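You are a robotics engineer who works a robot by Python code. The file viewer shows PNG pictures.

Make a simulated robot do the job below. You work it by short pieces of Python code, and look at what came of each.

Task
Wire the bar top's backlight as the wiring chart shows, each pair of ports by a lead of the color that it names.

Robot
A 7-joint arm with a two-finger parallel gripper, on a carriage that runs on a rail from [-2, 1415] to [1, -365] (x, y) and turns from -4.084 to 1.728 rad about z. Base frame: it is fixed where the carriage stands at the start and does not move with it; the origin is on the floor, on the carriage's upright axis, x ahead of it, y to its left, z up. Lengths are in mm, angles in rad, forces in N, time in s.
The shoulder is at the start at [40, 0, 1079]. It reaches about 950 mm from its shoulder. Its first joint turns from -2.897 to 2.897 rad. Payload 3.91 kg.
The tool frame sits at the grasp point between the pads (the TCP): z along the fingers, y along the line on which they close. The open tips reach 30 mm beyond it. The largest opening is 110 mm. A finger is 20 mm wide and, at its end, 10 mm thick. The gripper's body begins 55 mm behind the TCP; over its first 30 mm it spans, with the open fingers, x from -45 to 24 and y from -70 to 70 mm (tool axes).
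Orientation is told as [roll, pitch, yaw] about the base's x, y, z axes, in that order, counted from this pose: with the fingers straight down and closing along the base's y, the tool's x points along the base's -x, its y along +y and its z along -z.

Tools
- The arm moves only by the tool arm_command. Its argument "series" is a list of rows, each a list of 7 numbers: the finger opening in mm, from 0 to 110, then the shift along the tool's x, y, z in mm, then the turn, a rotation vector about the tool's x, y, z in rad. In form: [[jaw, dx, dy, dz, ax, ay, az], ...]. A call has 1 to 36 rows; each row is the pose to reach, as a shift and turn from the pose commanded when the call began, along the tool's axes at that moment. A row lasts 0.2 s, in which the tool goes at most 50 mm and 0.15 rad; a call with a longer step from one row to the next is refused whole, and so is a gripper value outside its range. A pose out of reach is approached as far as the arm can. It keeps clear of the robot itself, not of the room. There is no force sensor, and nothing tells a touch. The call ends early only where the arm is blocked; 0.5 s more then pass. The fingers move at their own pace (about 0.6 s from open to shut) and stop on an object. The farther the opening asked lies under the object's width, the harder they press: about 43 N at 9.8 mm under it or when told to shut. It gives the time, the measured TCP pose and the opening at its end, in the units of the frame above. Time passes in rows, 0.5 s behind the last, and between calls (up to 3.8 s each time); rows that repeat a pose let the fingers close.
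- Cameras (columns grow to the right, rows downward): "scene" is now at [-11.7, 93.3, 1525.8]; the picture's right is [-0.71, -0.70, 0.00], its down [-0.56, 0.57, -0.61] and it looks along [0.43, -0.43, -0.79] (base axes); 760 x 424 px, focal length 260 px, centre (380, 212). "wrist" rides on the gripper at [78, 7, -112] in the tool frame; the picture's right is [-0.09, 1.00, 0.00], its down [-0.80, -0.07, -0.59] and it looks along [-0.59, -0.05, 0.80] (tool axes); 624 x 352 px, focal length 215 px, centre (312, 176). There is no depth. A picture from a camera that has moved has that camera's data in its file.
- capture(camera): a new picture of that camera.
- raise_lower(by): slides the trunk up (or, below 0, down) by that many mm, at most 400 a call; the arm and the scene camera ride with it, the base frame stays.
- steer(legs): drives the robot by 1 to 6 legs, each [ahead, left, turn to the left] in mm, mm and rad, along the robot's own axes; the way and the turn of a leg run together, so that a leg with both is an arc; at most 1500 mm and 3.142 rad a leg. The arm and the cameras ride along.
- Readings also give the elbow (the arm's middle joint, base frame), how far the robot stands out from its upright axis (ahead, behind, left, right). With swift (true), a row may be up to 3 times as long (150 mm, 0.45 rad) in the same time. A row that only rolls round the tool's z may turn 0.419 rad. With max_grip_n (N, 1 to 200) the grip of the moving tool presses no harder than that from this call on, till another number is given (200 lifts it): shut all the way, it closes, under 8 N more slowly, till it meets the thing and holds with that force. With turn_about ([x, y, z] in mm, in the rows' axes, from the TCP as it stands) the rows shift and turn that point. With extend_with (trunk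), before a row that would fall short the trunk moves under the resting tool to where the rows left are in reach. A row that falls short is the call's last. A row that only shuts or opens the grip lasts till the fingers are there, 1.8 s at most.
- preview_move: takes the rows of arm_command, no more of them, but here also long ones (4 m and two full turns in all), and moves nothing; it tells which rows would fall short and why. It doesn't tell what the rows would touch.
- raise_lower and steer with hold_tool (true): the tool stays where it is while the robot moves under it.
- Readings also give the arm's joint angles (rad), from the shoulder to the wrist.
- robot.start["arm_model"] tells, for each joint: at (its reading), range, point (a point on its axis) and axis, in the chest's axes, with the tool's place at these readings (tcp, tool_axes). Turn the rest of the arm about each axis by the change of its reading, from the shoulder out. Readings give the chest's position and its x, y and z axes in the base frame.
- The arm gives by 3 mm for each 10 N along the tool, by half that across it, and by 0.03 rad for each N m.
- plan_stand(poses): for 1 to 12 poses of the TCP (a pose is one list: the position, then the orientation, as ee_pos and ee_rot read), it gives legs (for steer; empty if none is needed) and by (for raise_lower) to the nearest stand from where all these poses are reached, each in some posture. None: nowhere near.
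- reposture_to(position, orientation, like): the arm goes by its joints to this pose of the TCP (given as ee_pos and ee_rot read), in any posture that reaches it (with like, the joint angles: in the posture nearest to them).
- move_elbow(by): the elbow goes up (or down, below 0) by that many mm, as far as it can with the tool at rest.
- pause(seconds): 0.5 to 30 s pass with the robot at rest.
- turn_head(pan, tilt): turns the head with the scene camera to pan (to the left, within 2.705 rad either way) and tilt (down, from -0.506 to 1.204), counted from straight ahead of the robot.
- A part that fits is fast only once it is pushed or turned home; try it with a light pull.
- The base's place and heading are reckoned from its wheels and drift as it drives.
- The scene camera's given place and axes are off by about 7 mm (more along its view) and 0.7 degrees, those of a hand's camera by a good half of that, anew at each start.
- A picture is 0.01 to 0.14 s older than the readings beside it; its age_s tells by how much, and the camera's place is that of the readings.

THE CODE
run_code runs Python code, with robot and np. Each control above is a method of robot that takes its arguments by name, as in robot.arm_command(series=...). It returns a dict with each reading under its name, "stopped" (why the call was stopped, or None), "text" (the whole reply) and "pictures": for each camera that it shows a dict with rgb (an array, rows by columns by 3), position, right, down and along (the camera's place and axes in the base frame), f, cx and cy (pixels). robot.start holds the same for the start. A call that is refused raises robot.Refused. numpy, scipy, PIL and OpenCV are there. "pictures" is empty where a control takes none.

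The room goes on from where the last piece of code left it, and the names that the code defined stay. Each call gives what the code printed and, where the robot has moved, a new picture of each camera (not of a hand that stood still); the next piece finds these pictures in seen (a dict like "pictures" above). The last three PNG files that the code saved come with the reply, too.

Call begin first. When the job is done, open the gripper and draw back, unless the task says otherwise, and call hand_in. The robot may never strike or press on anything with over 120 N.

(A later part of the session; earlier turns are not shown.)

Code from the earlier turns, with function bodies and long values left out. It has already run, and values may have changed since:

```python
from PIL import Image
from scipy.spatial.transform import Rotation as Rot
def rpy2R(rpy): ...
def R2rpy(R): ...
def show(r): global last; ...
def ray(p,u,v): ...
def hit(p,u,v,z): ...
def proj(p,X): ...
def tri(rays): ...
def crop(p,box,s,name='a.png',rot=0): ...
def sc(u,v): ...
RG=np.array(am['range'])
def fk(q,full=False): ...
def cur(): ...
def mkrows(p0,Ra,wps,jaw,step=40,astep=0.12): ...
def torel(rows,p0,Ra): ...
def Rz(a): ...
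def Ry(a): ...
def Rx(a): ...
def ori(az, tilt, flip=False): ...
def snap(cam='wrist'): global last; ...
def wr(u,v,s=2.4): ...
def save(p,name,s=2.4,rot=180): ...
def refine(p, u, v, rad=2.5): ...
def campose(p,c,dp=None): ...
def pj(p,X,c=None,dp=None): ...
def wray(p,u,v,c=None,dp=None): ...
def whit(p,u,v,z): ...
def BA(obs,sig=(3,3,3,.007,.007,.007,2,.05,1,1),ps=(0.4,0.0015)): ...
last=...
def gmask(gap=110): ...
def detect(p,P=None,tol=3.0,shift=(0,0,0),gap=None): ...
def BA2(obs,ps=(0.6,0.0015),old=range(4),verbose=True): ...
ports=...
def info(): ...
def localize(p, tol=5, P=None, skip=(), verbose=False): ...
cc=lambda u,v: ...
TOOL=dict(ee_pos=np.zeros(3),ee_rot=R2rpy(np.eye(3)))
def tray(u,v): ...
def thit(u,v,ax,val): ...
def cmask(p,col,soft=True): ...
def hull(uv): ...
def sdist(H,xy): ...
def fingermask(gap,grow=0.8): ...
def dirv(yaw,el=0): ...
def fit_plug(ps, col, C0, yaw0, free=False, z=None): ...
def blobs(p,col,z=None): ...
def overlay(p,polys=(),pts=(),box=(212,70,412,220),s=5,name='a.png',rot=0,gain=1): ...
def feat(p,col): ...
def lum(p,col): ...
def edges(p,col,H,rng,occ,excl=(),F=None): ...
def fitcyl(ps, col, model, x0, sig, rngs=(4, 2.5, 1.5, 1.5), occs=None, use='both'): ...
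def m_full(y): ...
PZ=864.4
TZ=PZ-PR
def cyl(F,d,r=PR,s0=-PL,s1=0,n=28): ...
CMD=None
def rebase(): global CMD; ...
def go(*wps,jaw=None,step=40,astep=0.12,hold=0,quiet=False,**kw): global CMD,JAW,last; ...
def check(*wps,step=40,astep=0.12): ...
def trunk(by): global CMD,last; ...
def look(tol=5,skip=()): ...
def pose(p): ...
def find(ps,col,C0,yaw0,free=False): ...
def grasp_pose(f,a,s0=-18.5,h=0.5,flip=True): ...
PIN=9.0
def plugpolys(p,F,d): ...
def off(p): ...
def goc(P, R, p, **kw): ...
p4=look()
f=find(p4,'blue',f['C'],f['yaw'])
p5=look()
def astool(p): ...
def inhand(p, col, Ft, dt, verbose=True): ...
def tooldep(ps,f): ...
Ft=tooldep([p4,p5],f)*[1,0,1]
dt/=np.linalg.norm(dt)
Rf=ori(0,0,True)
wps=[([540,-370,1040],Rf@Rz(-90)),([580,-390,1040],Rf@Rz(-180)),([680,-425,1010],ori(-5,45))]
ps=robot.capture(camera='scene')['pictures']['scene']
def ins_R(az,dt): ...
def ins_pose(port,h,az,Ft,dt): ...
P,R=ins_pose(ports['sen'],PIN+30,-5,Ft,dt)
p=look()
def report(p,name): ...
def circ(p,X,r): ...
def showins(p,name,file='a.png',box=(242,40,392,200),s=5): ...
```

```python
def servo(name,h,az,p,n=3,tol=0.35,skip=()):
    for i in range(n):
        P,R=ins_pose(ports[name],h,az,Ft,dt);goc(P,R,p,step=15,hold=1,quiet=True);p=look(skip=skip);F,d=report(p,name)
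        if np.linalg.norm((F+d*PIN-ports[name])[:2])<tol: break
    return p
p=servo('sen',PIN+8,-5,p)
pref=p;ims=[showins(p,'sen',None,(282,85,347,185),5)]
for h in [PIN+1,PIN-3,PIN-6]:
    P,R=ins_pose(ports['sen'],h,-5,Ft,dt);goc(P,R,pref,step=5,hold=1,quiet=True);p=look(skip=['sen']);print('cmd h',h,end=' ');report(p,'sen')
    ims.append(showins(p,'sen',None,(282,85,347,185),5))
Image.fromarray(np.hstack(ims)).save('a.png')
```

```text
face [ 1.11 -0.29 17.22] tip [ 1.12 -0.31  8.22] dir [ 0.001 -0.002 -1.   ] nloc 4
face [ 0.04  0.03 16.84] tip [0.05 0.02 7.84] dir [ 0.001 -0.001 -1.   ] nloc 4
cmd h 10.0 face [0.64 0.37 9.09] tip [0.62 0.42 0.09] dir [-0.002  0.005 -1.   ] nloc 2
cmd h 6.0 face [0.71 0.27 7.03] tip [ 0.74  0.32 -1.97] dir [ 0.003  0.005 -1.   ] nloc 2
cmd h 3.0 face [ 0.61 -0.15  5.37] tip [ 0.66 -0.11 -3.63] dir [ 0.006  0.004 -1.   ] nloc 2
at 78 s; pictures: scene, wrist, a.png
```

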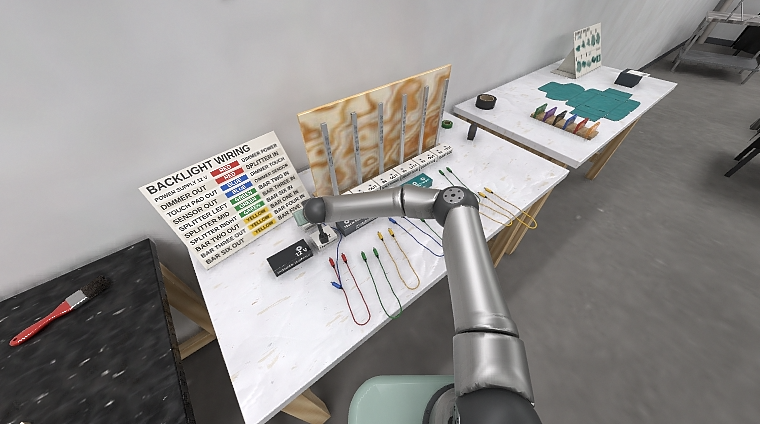

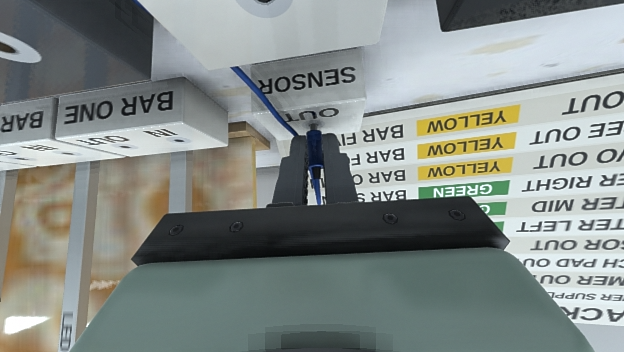

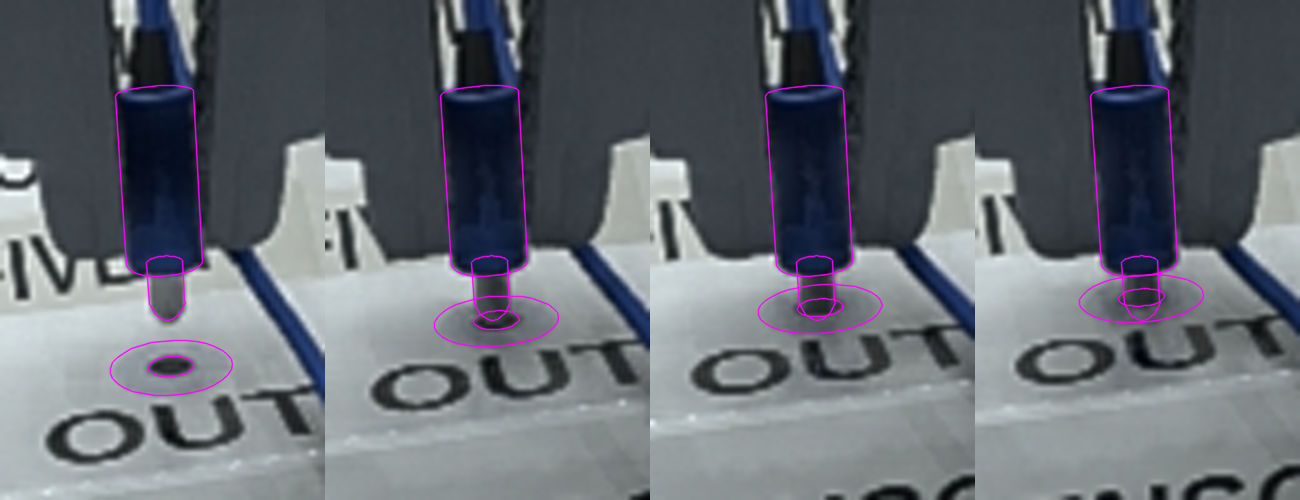

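```python
ims=[]
for h in [0.5,-2,-4,-6]:
    P,R=ins_pose(ports['sen'],h,-5,Ft,dt);goc(P,R,pref,step=5,hold=1,quiet=True);p=look(skip=['sen']);print('cmd h',h,end=' ');F,d=report(p,'sen')
    ims.append(showins(p,'sen',None,(282,85,347,185),5))
    if F[2]-ports['sen'][2]-h>7: break
Image.fromarray(np.hstack(ims)).save('a.png')
```

```text
cmd h 0.5 face [0.1  0.4  4.54] tip [ 0.18  0.46 -4.46] dir [ 0.009  0.006 -1.   ] nloc 2
cmd h -2 face [0.51 0.   3.53] tip [ 0.59  0.04 -5.47] dir [ 0.009  0.005 -1.   ] nloc 2
cmd h -4 face [ 1.12 -0.33  0.72] tip [ 1.19 -0.29 -8.28] dir [ 0.008  0.004 -1.   ] nloc 2
cmd h -6 face [ 0.4   0.04 -0.7 ] tip [ 0.49  0.09 -9.7 ] dir [ 0.011  0.005 -1.   ] nloc 2
at 81 s; pictures: scene, wrist, a.png
```

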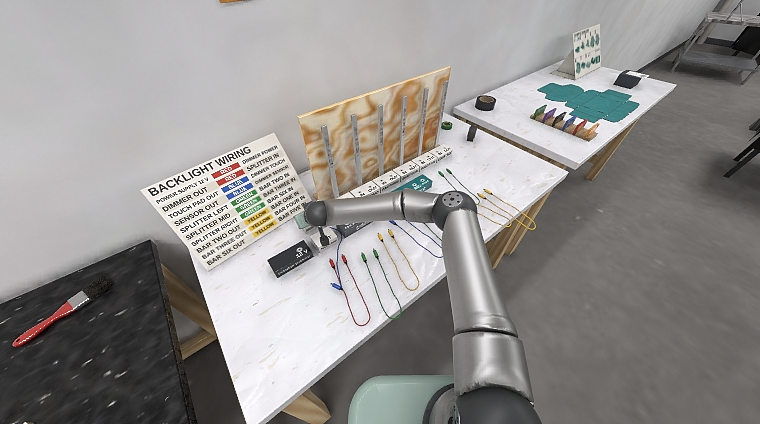

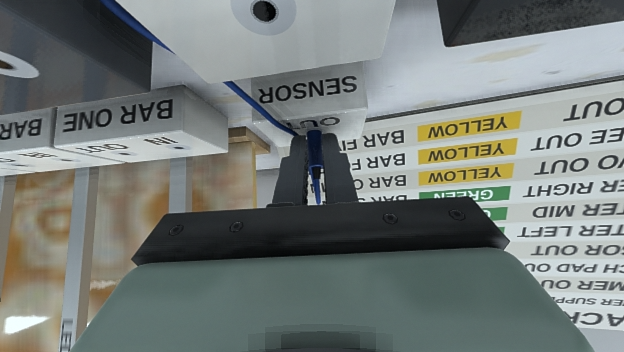

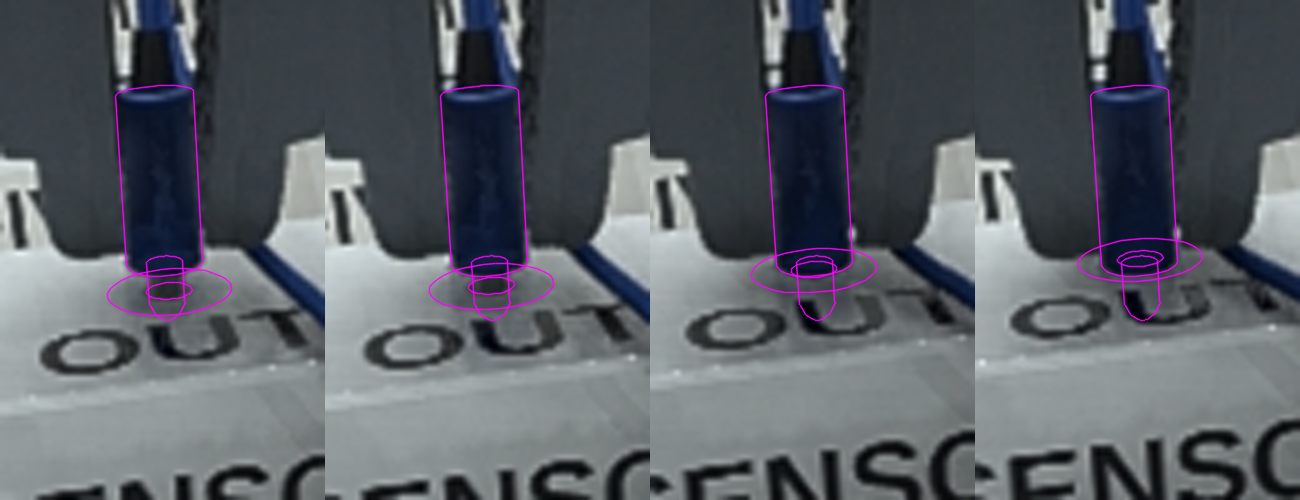

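```python
ims=[]
for h in [-8,-3,0,1.5]:
    P,R=ins_pose(ports['sen'],h,-5,Ft,dt);goc(P,R,pref,step=5,hold=1,quiet=True);p=look(skip=['sen']);print('cmd h',h,end=' ');F,d=report(p,'sen')
    ims.append(overlay(p,[],[],(282,85,347,185),5,None,180,gain=1.5))
Image.fromarray(np.hstack(ims)).save('a.png')
```

```text
cmd h -8 face [ 0.62 -0.15 -0.78] tip [ 0.73 -0.11 -9.78] dir [ 0.012  0.004 -1.   ] nloc 2
cmd h -3 face [ 0.43  0.03 -0.62] tip [ 0.48  0.09 -9.62] dir [ 0.006  0.006 -1.   ] nloc 2
cmd h 0 face [ 0.71 -0.15 -0.79] tip [ 0.71 -0.09 -9.79] dir [-0.     0.006 -1.   ] nloc 2
cmd h 1.5 face [ 0.15  0.28 -0.5 ] tip [ 0.08  0.33 -9.5 ] dir [-0.008  0.006 -1.   ] nloc 2
at 83 s; pictures: scene, wrist, a.png
```

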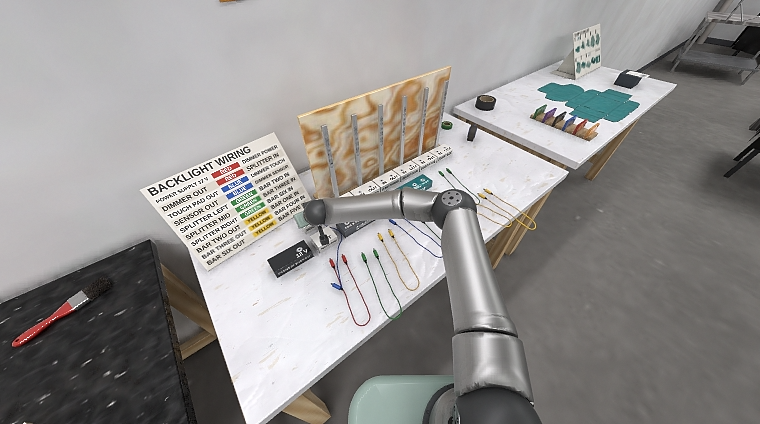

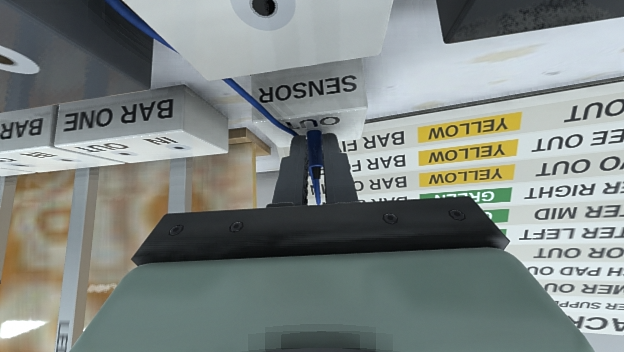

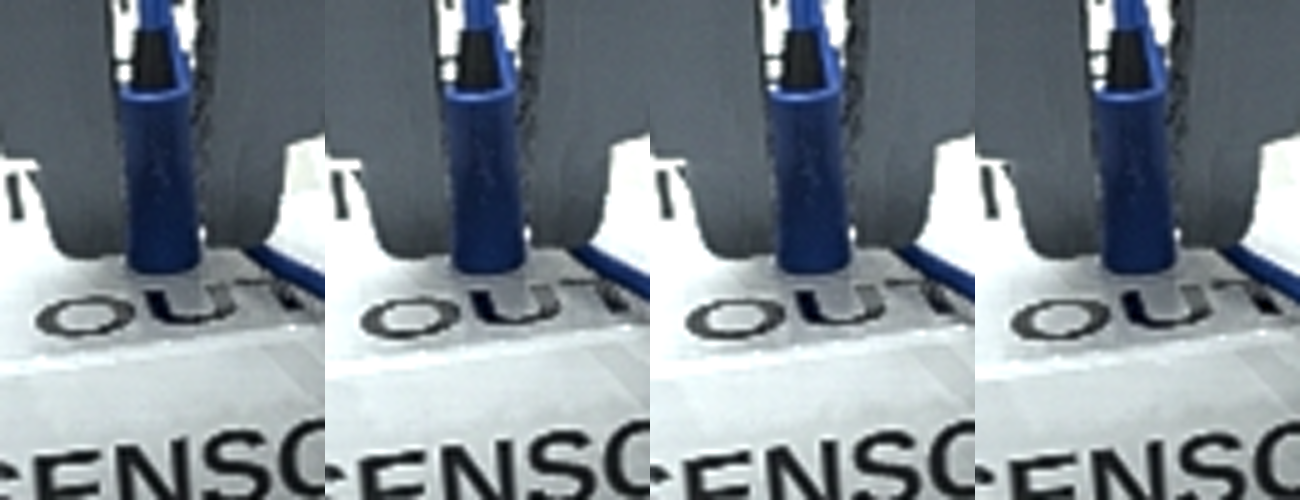

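```python
for h in [-7,-1]:
    P,R=ins_pose(ports['sen'],h,-5,Ft,dt);goc(P,R,pref,step=5,hold=1,quiet=True)
go(CMD,jaw=26,hold=1)
P,R=CMD
go((P-R[:,2]*30,R),(P-R[:,2]*70+[0,0,20],R),step=15,hold=1)
p=look();overlay(p,[],[],(162,0,462,210),4,'a.png',180);
```

```text
pos [747.4, -437.0, 926.8] err [-0.1 -1.5 -0.3] [ 0.002 -0.    -0.006] gap 26.1 q [ 0.13  1.47  1.29  1.58  0.91 -0.86 -1.91]
pos [697.9, -433.5, 998.3] err [-0.4 -1.6  1.6] [ 0.002 -0.    -0.006] gap 26.2 q [ 0.24  1.35  1.38  1.79  0.99 -0.96 -1.88]
at 87 s; pictures: scene, wrist, a.png
```

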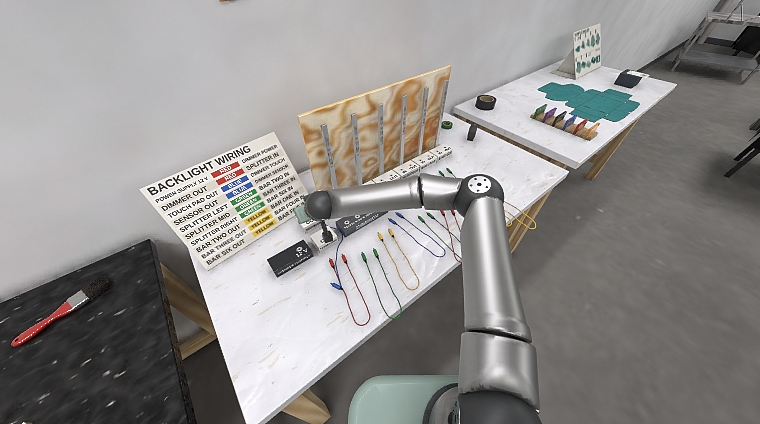

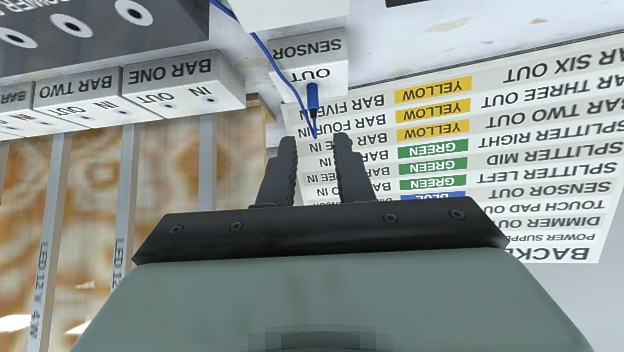

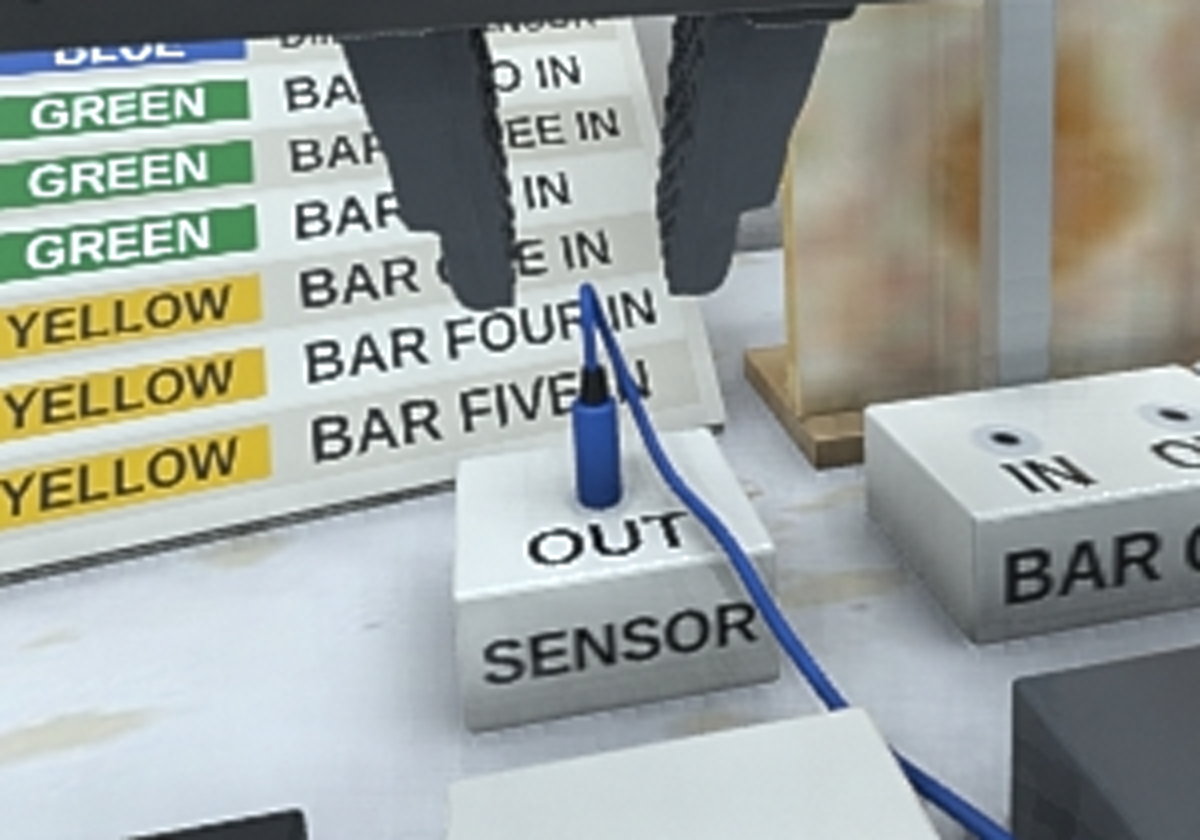

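```python
done=['sen']
def roll(R,deg,n=2): return [R@Rz(deg*(i+1)/n) for i in range(n)]
R=CMD[1]
Rs=roll(R,180)
go(([640,-520,1040],R),([600,-650,1040],Rs[0]),([570,-800,1040],ori(-5,45,True)),astep=.14)
go(([540,-960,1010],ori(-10,40,True)),hold=2);info()
p=look(skip=done);print(p['det'].keys())
for col in ['yellow','green','red']: print(col,blobs(p,col,PZ))
crop(p,(0,0,624,260),2.3,'a.png')
```

```text
pos [573.7, -776.9, 1039.5] err [-1.3 -1.9 -0.5] [ 0.006 -0.005 -0.009] gap 26.2 q [ 0.87  1.76  1.87  1.71  1.25 -1.11 -0.03]
pos [568.8, -800.7, 1041.2] err [-1.2 -0.7  1.2] [ 0.004  0.    -0.004] gap 26.2 q [ 0.88  1.78  1.89  1.65  1.28 -1.12  0.14]
pos [535.7, -959.9, 1011.0] err [-4.3  0.1  1. ] [ 0.003 -0.004 -0.004] gap 26.2 q [ 0.83  1.74  1.93  1.16  1.42 -1.13 -0.24]
q [0.834, 1.745, 1.927, 1.164, 1.422, -1.134, -0.237] elbow [92.7, -768.0, 1090.1] chest [0.5, -368.1, 1141.6]
dict_keys(['b1o', 'b2i', 'b2o', 'b3i', 'b3o', 'dO', 'dS', 'sI', 'sL', 'sM', 'sR'])
yellow [(array([ 855.6, -728.8]), 68.3, array([ 6., 10.]), (114, 6)), (array([ 522.1, -944. ]), 21.2, array([10., 19.]), (309, 192)), (array([ 556.2, -601.7]), -16.3, array([16., 27.]), (64, 227)), (array([ 545.2, -642.3]), -15.5, array([16., 27.]), (92, 228))]
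green [(array([  663.5, -1079.3]), -15.5, array([10., 28.]), (383, 64)), (array([  671.4, -1037.6]), -13.4, array([11., 28.]), (351, 67)), (array([ 523.4, -506.7]), -17.5, array([17., 26.]), (5, 266)), (array([ 511.1, -546.2]), -20.7, array([17., 27.]), (32, 268)), (array([ 470.8, -493.4]), -8.9, array([ 5., 54.]), (1, 306))]
red []
at 95 s; pictures: scene, wrist, a.png
```

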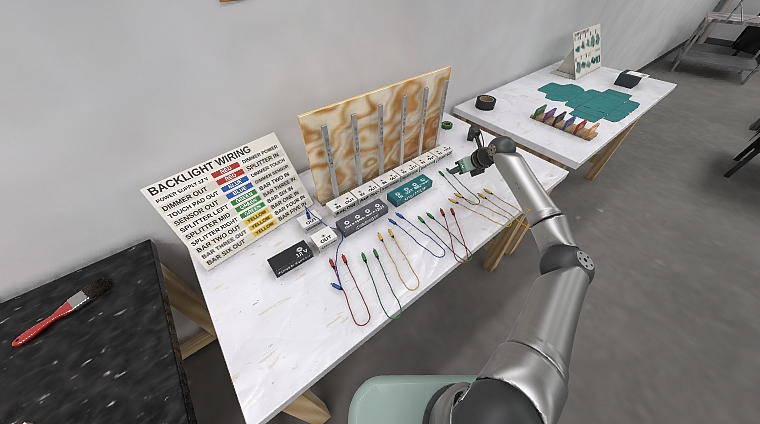

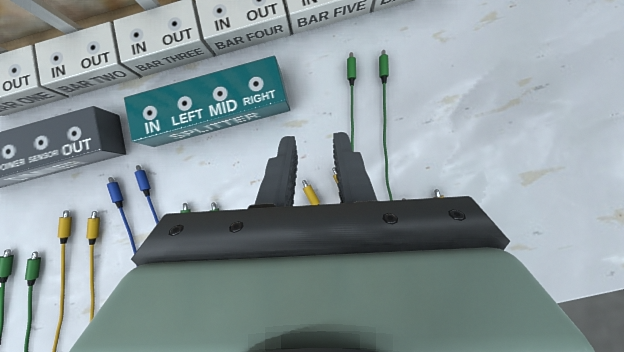

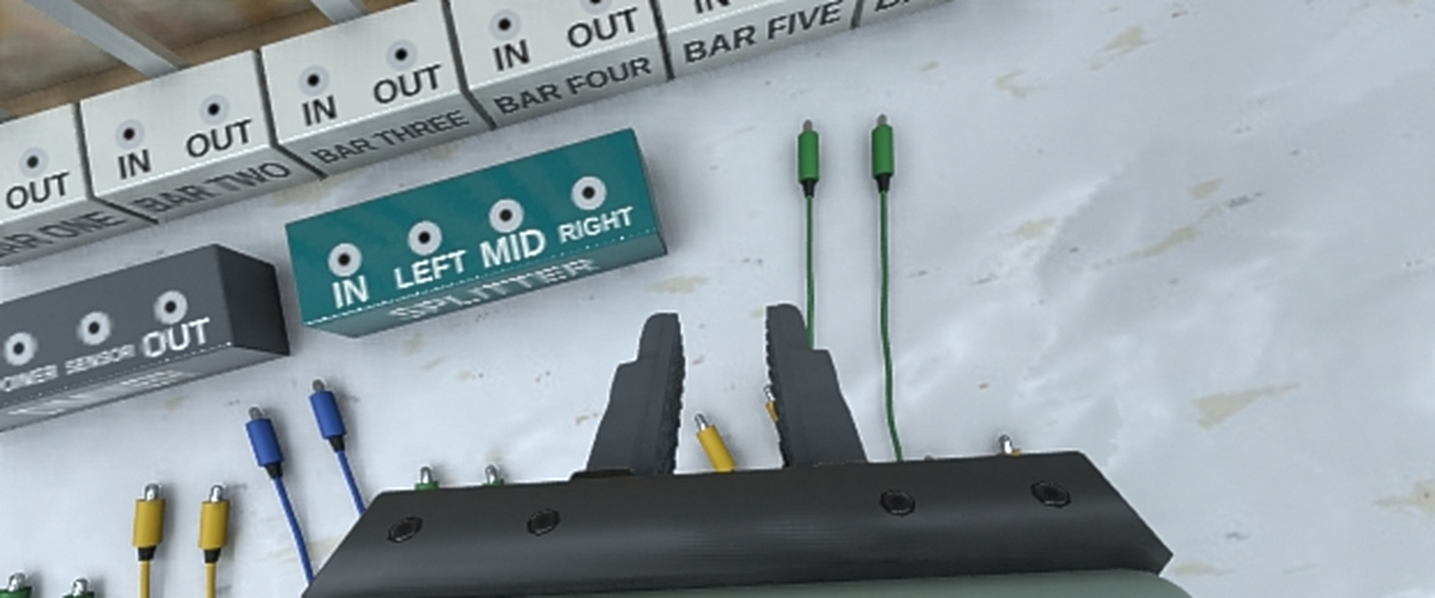

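```python
def chest():
    return np.array(last['chest position'],float),np.array(last['chest axes']).T
def ik(P,R,like,ch=None,it=150):
    c,Rc=ch or chest();Pc=Rc.T@(np.asarray(P)-c);Rt=Rc.T@R;q=np.array(like,float)
    for i in range(it):
        p,Rq,Pj,A=fk(q,True);e=np.r_[(Pc-p)/300,Rot.from_matrix(Rt@Rq.T).as_rotvec()]
        J=np.vstack([np.cross(A,p-Pj).T/300,A.T]);Ji=J.T@np.linalg.inv(J@J.T+1e-4*np.eye(6))
        dq=Ji@e+(np.eye(7)-Ji@J)@(np.array(like)-q)*(.2 if i<it-40 else 0)
        dq*=min(1,.3/abs(dq).max());q=np.clip(q+dq,RG[:,0]+.02,RG[:,1]-.02)
    p,Rq,Pj,A=fk(q,True)
    return q,float(np.linalg.norm(p-Pc)),c+Rc@Pj[3],c+Rc@Pj[5]
def repost(P,R,like):
    global last
    last=robot.reposture_to(position=[float(x) for x in P],orientation=[float(x) for x in R2rpy(R)],like=[float(x) for x in like]);rebase();print(last['stopped']);info()
f=dict(F=np.array([531,-941,PZ]),d=dirv(18),C=np.array([518,-945,PZ]),yaw=18)
G,R=grasp_pose(f,45,h=2)
for dz in [0,35,150]:
    q,e,el,w=ik(G+[0,0,dz],R,[0.4,.8,0,1,1.2,.8,1.2]);print(q.round(2),round(e,2),el.round(0),w.round(0))
repost(G+[0,0,150],R,q)
```

```text
[ 0.38  1.28 -0.06  0.93  1.02  1.04  1.18] 0.0 [ 219. -717. 1216.] [ 362. -996. 1034.]
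[ 0.38  1.21 -0.07  0.96  1.    1.06  1.21] 0.0 [ 217. -712. 1240.] [ 362. -996. 1069.]
[ 0.37  1.04 -0.1   0.98  0.96  1.17  1.34] 0.0 [ 208. -691. 1303.] [ 362. -996. 1184.]
None
q [0.379, 1.03, -0.066, 0.988, 0.934, 1.155, 1.342] elbow [207.9, -693.2, 1303.2] chest [1.0, -369.9, 1141.5]
at 98 s; pictures: scene, wrist
```

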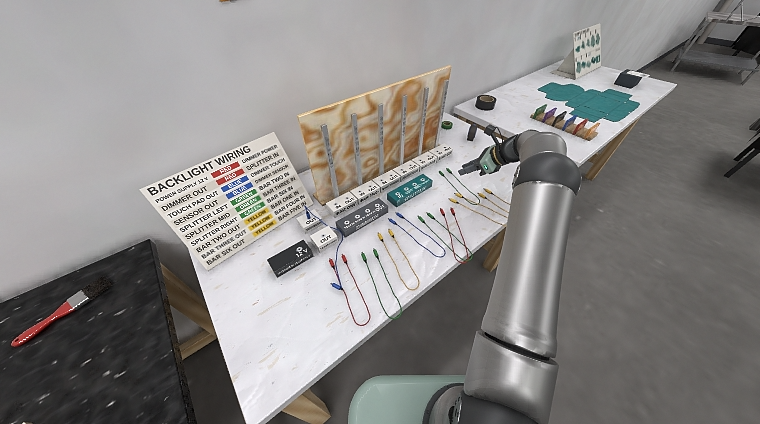

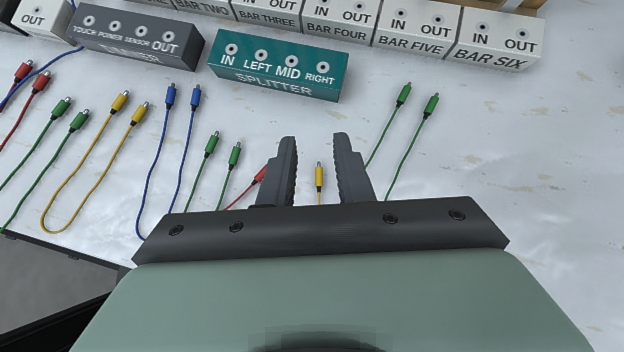

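```python
def nearest(p,col,C0,yaw0,maxd=25):
    B=[b for b in blobs(p,col,PZ) if np.linalg.norm(b[0]-np.asarray(C0)[:2])<maxd and b[2][1]<45]
    if not B: raise RuntimeError('no plug seen near %s'%(C0,))
    b=min(B,key=lambda b:np.linalg.norm(b[0]-np.asarray(C0)[:2]));y=b[1]
    y=y+180*round((yaw0-y)/180)
    return find(p,col,b[0],y)
def hover(col,C0,yaw0,a=45,dz=35,jaw=30,flip=True,s0=-18.5):
    global f,pv
    f=dict(F=np.r_[C0[:2],PZ]+dirv(yaw0)*13,d=dirv(yaw0),C=np.r_[C0[:2],PZ],yaw=yaw0)
    G,R=grasp_pose(f,a,s0,2,flip);go((G+[0,0,dz],R),jaw=jaw,hold=1,step=30)
    pv=look(skip=done);f=nearest(pv,col,C0,yaw0)
    return overlay(pv,plugpolys(pv,f['F'],f['d']),[],(252,90,372,210),5,'a.png')
def pick(a=45,s0=-18.5,flip=True,lift=40,press=1.0):
    global f,Ft,dt,pg
    col=f['col'];G,R=grasp_pose(f,a,s0,2,flip)
    goc(G+[0,0,7],R,pv,hold=1,step=15,quiet=True)
    p2=look(skip=done);f=find(p2,col,f['C'],f['yaw']);G,R=grasp_pose(f,a,s0,2,flip)
    goc(G+[0,0,-press],R,p2,hold=1,step=8,quiet=True);p3=look(skip=done)
    Pm,Rm=pose(p3);cz=(Pm+Rm@[-10 if flip else 10,0,30])[2]-(TZ+1.7)
    print('corner over contact height',round(cz,1))
    if cz>2.4: raise RuntimeError('fingers stand high')
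    p3['ee_pos']=Pm-[0,0,cz*.75];f3=find(p3,col,f['C'],f['yaw']);Pm,Rm=pose(p3)
    Ft=Rm.T@(f3['F']-Pm);dt=Rm.T@f3['d'];print('Ft',Ft.round(2),'dt',dt.round(3))
    Ft=Ft*[1,0,1];dt=dt*[1,0,1];dt/=np.linalg.norm(dt)
    go(CMD,jaw=0,hold=2,quiet=True)
    go((CMD[0]+[0,0,lift],CMD[1]),step=15,hold=1);pg=look(skip=done)
    return np.hstack([overlay(p3,plugpolys(p3,f3['F'],f3['d']),[],(280,105,350,210),6,None),overlay(pg,plugpolys(TOOL,Ft,dt),[],(280,105,350,210),6,None)])
def out(*ims,name='a.png'):
    h=max(i.shape[0] for i in ims);Image.fromarray(np.hstack([np.pad(i,((0,h-i.shape[0]),(0,4),(0,0))) for i in ims])).save(name)
i1=hover('yellow',[518,-945],18)
i2=pick();out(i1,i2)
```

```text
pos [497.8, -950.5, 925.4] err [-1.5  0.6  1.6] [ 0.003  0.004 -0.   ] gap 30.2 q [ 0.4   1.2  -0.03  0.98  0.96  1.05  1.22]
plug yellow [ 519.1 -944.2  864.4   14.6   -0. ] rms 0.1 n 83
plug yellow [ 520.2 -943.5  864.4   14.8    0. ] rms 0.12 n 97
corner over contact height -0.4
plug yellow [ 519.8 -943.6  864.4   14.4    0. ] rms 0.16 n 101
Ft [ 5.33  0.16 39.3 ] dt [0.707 0.008 0.708]
pos [500.7, -948.8, 928.4] err [-1.7  1.1  1.6] [0.003 0.003 0.002] gap 10.5 q [ 0.4   1.16 -0.01  1.05  0.99  0.98  1.22]
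at 104 s; pictures: scene, wrist, a.png
```

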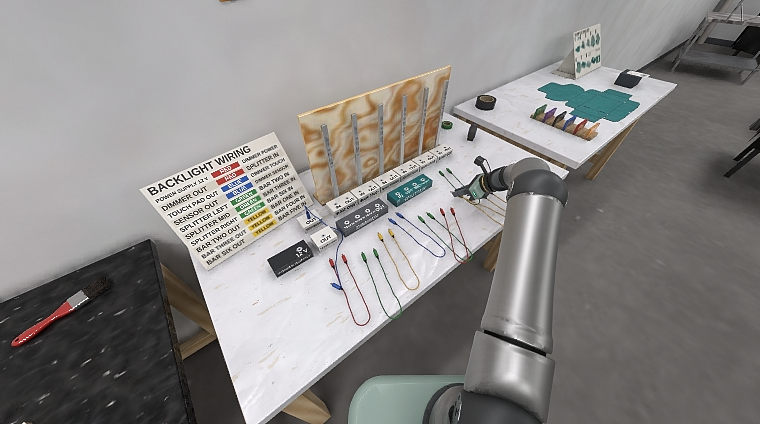

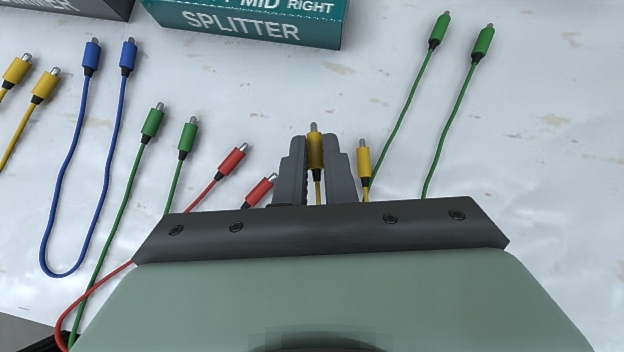

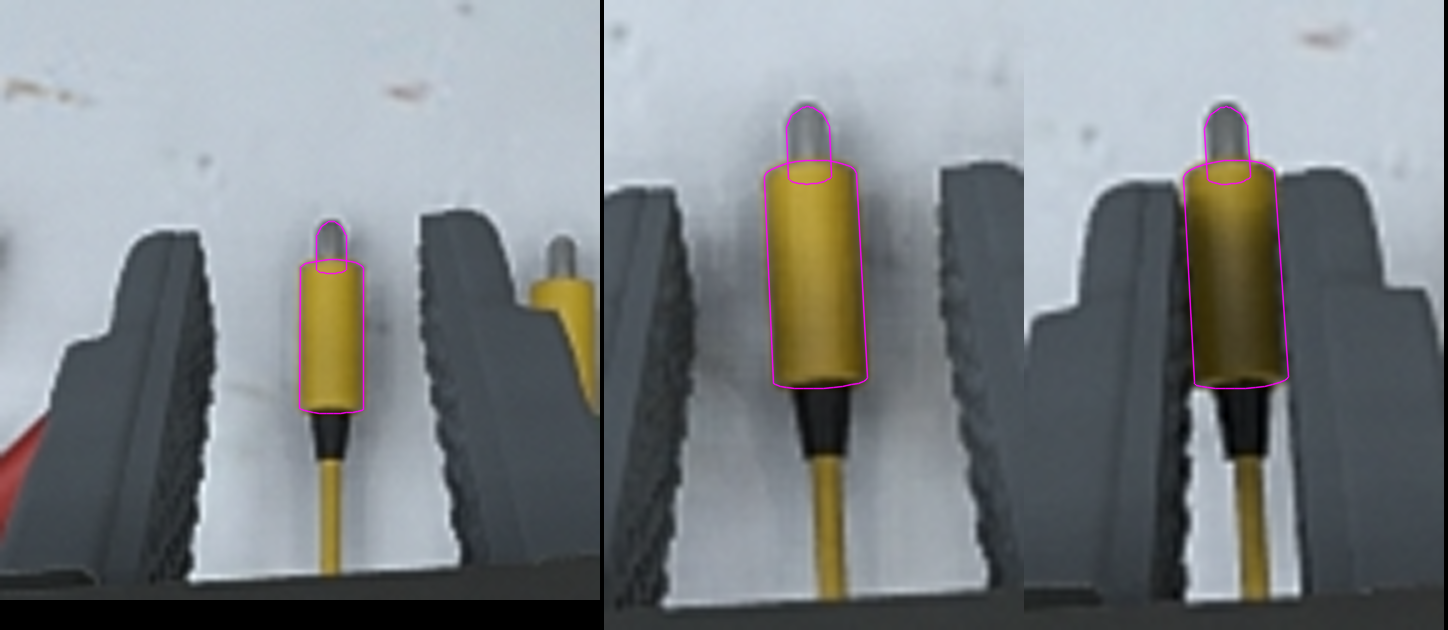

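```python
def radial(name): X=ports[name];return float(np.degrees(np.arctan2(X[1]+370,X[0])))
def slerp(Ra,Rb,s): return Ra@Rot.from_rotvec(s*Rot.from_matrix(Ra.T@Rb).as_rotvec()).as_matrix()
def rollpath(Pa,Ra,Pb,Rb,sgn=-1,n=4):
    # from (Pa,Ra) to (Pb,Rb) with the roll about the tool's z going the way sgn
    za,zb=Ra[:,2],Rb[:,2];ax=np.cross(za,zb);an=np.arctan2(np.linalg.norm(ax),za@zb);ax=ax/(np.linalg.norm(ax)+1e-12)
    M=(Rot.from_rotvec(ax*an).as_matrix()@Ra).T@Rb;ro=np.degrees(np.arctan2(M[1,0],M[0,0]))
    if sgn and ro*sgn<0: ro+=360*sgn
    return [(np.asarray(Pa,float)+(np.asarray(Pb,float)-Pa)*s,Rot.from_rotvec(ax*an*s).as_matrix()@Ra@Rz(ro*s)) for s in np.arange(1,n+1)/n]
def carry(name,az,via=None,zc=1010,sgn=-1,back=60,h=30):
    global pi_
    P,R=ins_pose(ports[name],PIN+h,az,Ft,dt)
    Pa=CMD[0].copy();Pa[2]=zc;Pb=P-dirv(az)*back;Pb[2]=zc
    wps=[(Pa,CMD[1])]+rollpath(Pa,CMD[1],Pb if via is None else via,R,sgn)+([(Pb,R)] if via is not None else [])+[(P+[0,0,15],R),(P,R)]
    go(*wps,step=30,astep=.14,hold=2);info()
    pi_=look(skip=done);report(pi_,name);return showins(pi_,name,None,(232,30,402,200),4)
az=radial('b4i');print(az)
out(carry('b4i',az))
```

```text
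-33.922859232420954
pos [750.0, -875.2, 968.2] err [-1.8  0.4  1.6] [ 0.002 -0.001  0.003] gap 10.5 q [-0.13  1.27 -0.18  0.7   0.31  0.4  -0.16]
q [-0.131, 1.272, -0.182, 0.702, 0.312, 0.398, -0.161] elbow [351.8, -588.4, 1216.0] chest [1.0, -369.9, 1141.1]
face [-0.56  0.11 40.58] tip [-0.56  0.13 31.58] dir [ 0.     0.003 -1.   ] nloc 5
at 110 s; pictures: scene, wrist, a.png
```

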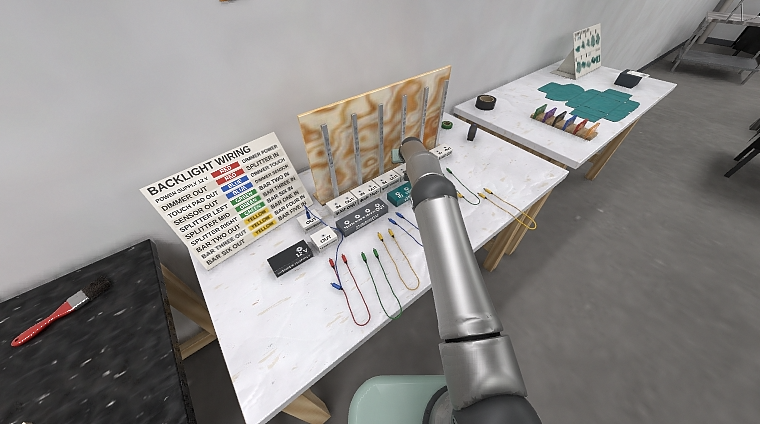

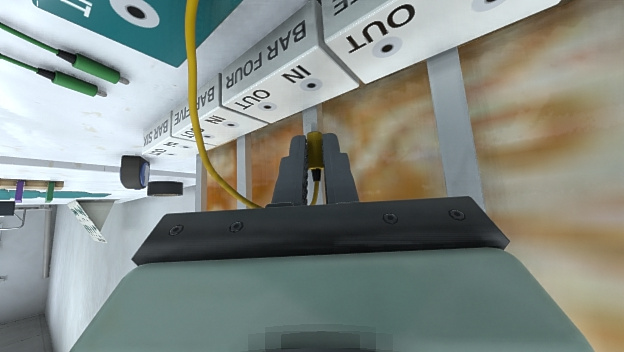

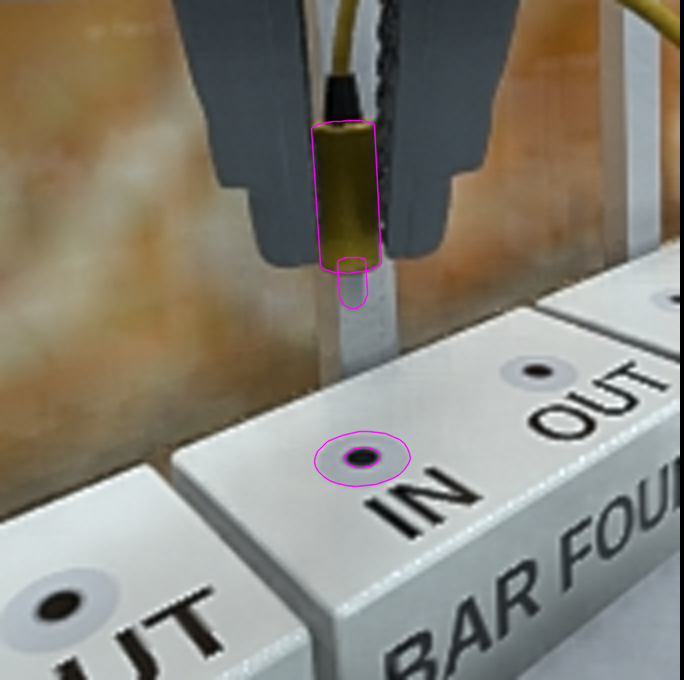

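```python
def step(name,h,az,pref,d=(0,0)):
    P,R=ins_pose(ports[name]+[d[0],d[1],0],h,az,Ft,dt);goc(P,R,pref,step=5,hold=1,quiet=True);p=look(skip=done+[name]);print('cmd h',h,end=' ');F,dd=report(p,name)
    return p,F[2]-ports[name][2]
def insert(name,az,pull=True):
    global pref,pi_
    pref=servo(name,PIN+7,az,pi_,skip=done);box=(287,95,342,185)
    ims=[showins(pref,name,None,box,5)];zs=[]
    for h in [PIN,4,0,-4,-7,-9]:
        p,z=step(name,h,az,pref);zs.append(z)
        if h in(4,): ims.append(showins(p,name,None,box,5))
        if h==0 and z>6.5 or z-h>9: ims.append(showins(p,name,None,box,5));out(*ims);step(name,PIN+3,az,pref);raise RuntimeError('pin does not go in')
    ims.append(overlay(p,[],[],box,5,None,180,gain=1.5))
    if pull:
        p,z=step(name,1.5,az,pref);ims.append(overlay(p,[],[],box,5,None,180,gain=1.5))
        p,z=step(name,-8,az,pref)
    p,z=step(name,-1,az,pref);pi_=p
    return ims,z
def release(name,jaw=26,back=70,up=20):
    go(CMD,jaw=jaw,hold=1,quiet=True);P,R=CMD
    go((P-R[:,2]*30,R),(P-R[:,2]*back+[0,0,up],R),step=15,hold=1)
    if name not in done: done.append(name)
    p=look(skip=done);u,v=pj(p,ports[name]+[0,0,15]).astype(int)
    return overlay(p,plugpolys(p,ports[name],[0,0,-1.])[:1],[],(u-45,max(v-45,0),u+45,max(v-45,0)+90),5,None,180,gain=1.2)
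ims,z=insert('b4i',az);out(*ims)
```

```text
face [ 0.04  1.3  15.02] tip [0.04 1.33 6.02] dir [-0.001  0.003 -1.   ] nloc 5
face [ 0.05 -0.07 16.26] tip [-0.   -0.09  7.26] dir [-0.006 -0.002 -1.   ] nloc 5
cmd h 9.0 face [-0.13 -0.82  8.99] tip [-0.05 -0.83 -0.01] dir [ 0.008 -0.001 -1.   ] nloc 4
cmd h 4 face [ 0.37 -0.76  6.52] tip [ 0.5  -0.8  -2.48] dir [ 0.014 -0.004 -1.   ] nloc 5
cmd h 0 face [ 0.38 -0.74  4.65] tip [ 0.54 -0.8  -4.35] dir [ 0.018 -0.007 -1.   ] nloc 5
cmd h -4 face [ 0.52 -0.77  0.38] tip [ 0.66 -0.82 -8.62] dir [ 0.016 -0.006 -1.   ] nloc 5
cmd h -7 face [ 0.54 -0.76 -0.46] tip [ 0.71 -0.83 -9.46] dir [ 0.019 -0.008 -1.   ] nloc 5
cmd h -9 face [ 0.53 -0.74 -0.49] tip [ 0.72 -0.83 -9.49] dir [ 0.021 -0.01  -1.   ] nloc 5
cmd h 1.5 face [ 0.56 -0.74 -0.51] tip [ 0.65 -0.76 -9.51] dir [ 0.011 -0.002 -1.   ] nloc 5
cmd h -8 face [ 0.54 -0.72 -0.49] tip [ 0.7  -0.79 -9.49] dir [ 0.018 -0.008 -1.   ] nloc 5
cmd h -1 face [ 0.58 -0.74 -0.56] tip [ 0.69 -0.77 -9.55] dir [ 0.013 -0.003 -1.   ] nloc 5
at 117 s; pictures: scene, wrist, a.png
```

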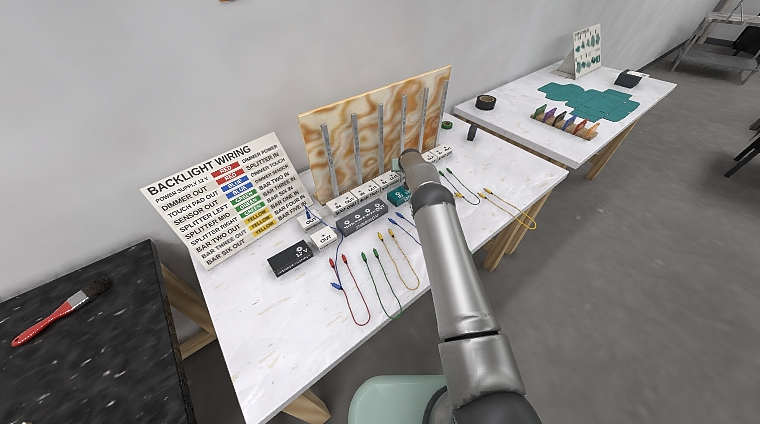

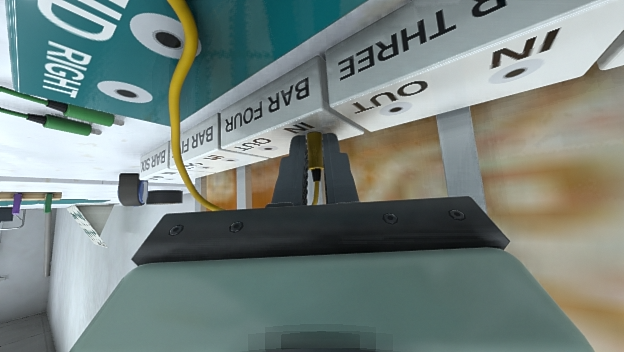

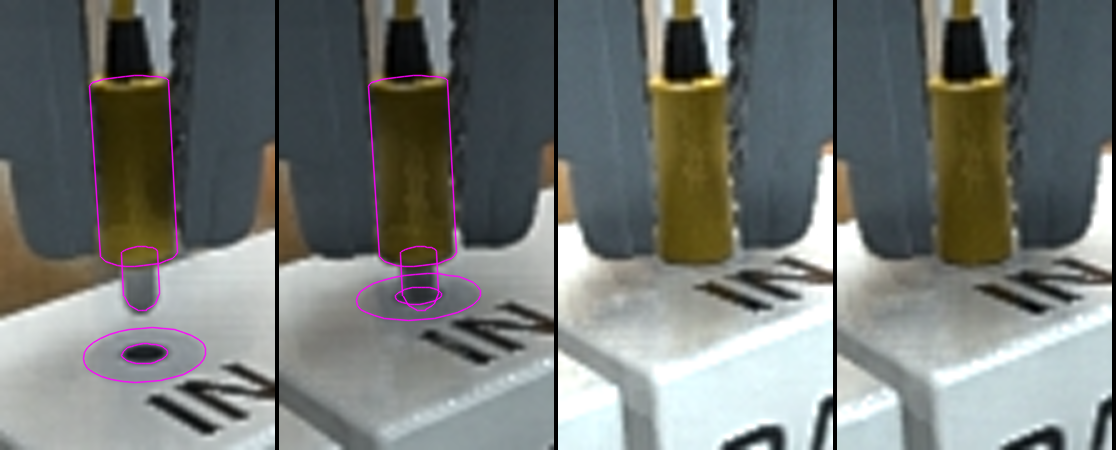

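```python
i1=release('b4i')
Pa,Ra=CMD
go(*rollpath(Pa+[0,0,10],Ra,[560,-930,1030],ori(5,40,True),+1),astep=.14,step=30,hold=1);info()
p=look(skip=done)
for col in ['yellow']: print(col,blobs(p,col,PZ))
out(i1,overlay(p,[],[],(130,0,500,215),2.5 if 0 else 3,None))
```

```text
pos [711.1, -847.3, 995.5] err [0.2 1.5 0.8] [0.006 0.003 0.   ] gap 25.3 q [-0.13  1.04 -0.12  1.1   0.3   0.22 -0.22]
pos [562.2, -929.6, 1030.6] err [2.2 0.4 0.6] [0.007 0.004 0.003] gap 25.3 q [ 0.17  1.   -0.23  1.04  1.    0.96  1.58]
q [0.173, 1.002, -0.227, 1.042, 1.005, 0.963, 1.585] elbow [251.4, -653.3, 1313.2] chest [0.7, -369.7, 1138.3]
yellow [(array([ 808.3, -881.1]), 14.1, array([12., 29.]), (292, 11)), (array([ 555.9, -601.8]), -16.6, array([15., 26.]), (98, 175)), (array([ 544.8, -642.3]), -14.7, array([14., 26.]), (124, 184))]
at 124 s; pictures: scene, wrist, a.png
```

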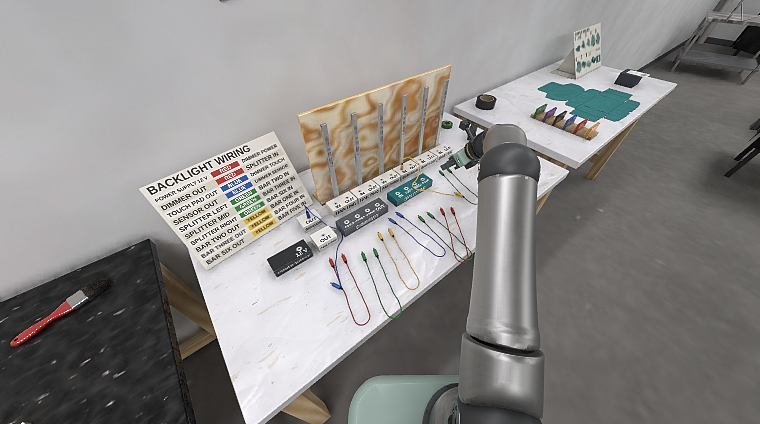

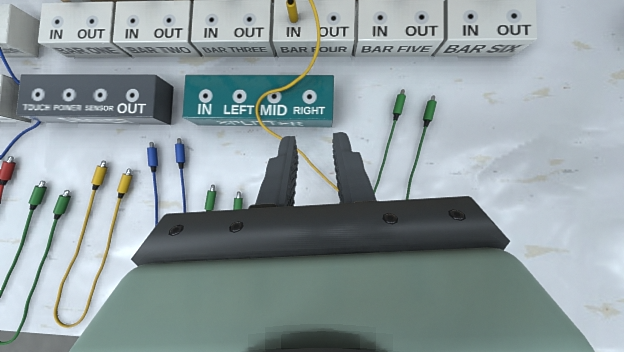

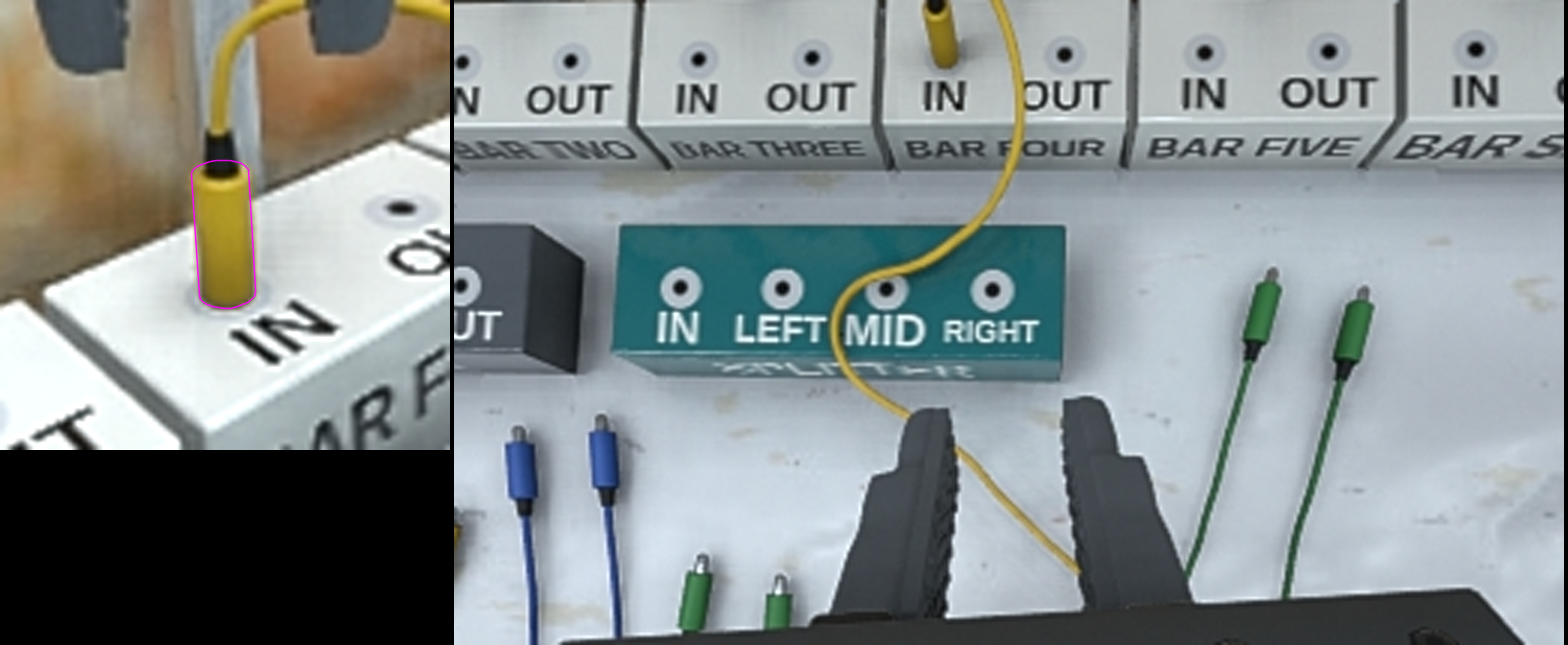

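```python
go(([440,-980,1020],ori(0,38,True)),step=30,hold=1);info()
p=look(skip=done)
for col in ['yellow']: print(col,blobs(p,col,PZ))
out(overlay(p,[],[],(130,0,500,215),3,None))
```

```text
pos [441.7, -979.0, 1021.7] err [1.7 1.  1.7] [0.002 0.001 0.009] gap 25.3 q [ 0.33  0.93 -0.24  1.21  1.01  0.97  1.44]
q [0.328, 0.929, -0.239, 1.21, 1.012, 0.967, 1.44] elbow [201.8, -672.0, 1337.6] chest [0.9, -369.5, 1138.3]
yellow [(array([ 639.5, -853.5]), 58.2, array([ 6., 12.]), (222, 40)), (array([ 557.6, -601.8]), -10.0, array([17., 26.]), (57, 110)), (array([ 526.4, -986.6]), 12.5, array([13., 27.]), (321, 112)), (array([ 546.5, -642.7]), -14.6, array([17., 27.]), (83, 116)), (array([  467.8, -1099.2]), 2.3, array([11., 27.]), (408, 150)), (array([  466.2, -1057.3]), 1.8, array([11., 27.]), (376, 153))]
at 125 s; pictures: scene, wrist, a.png
```

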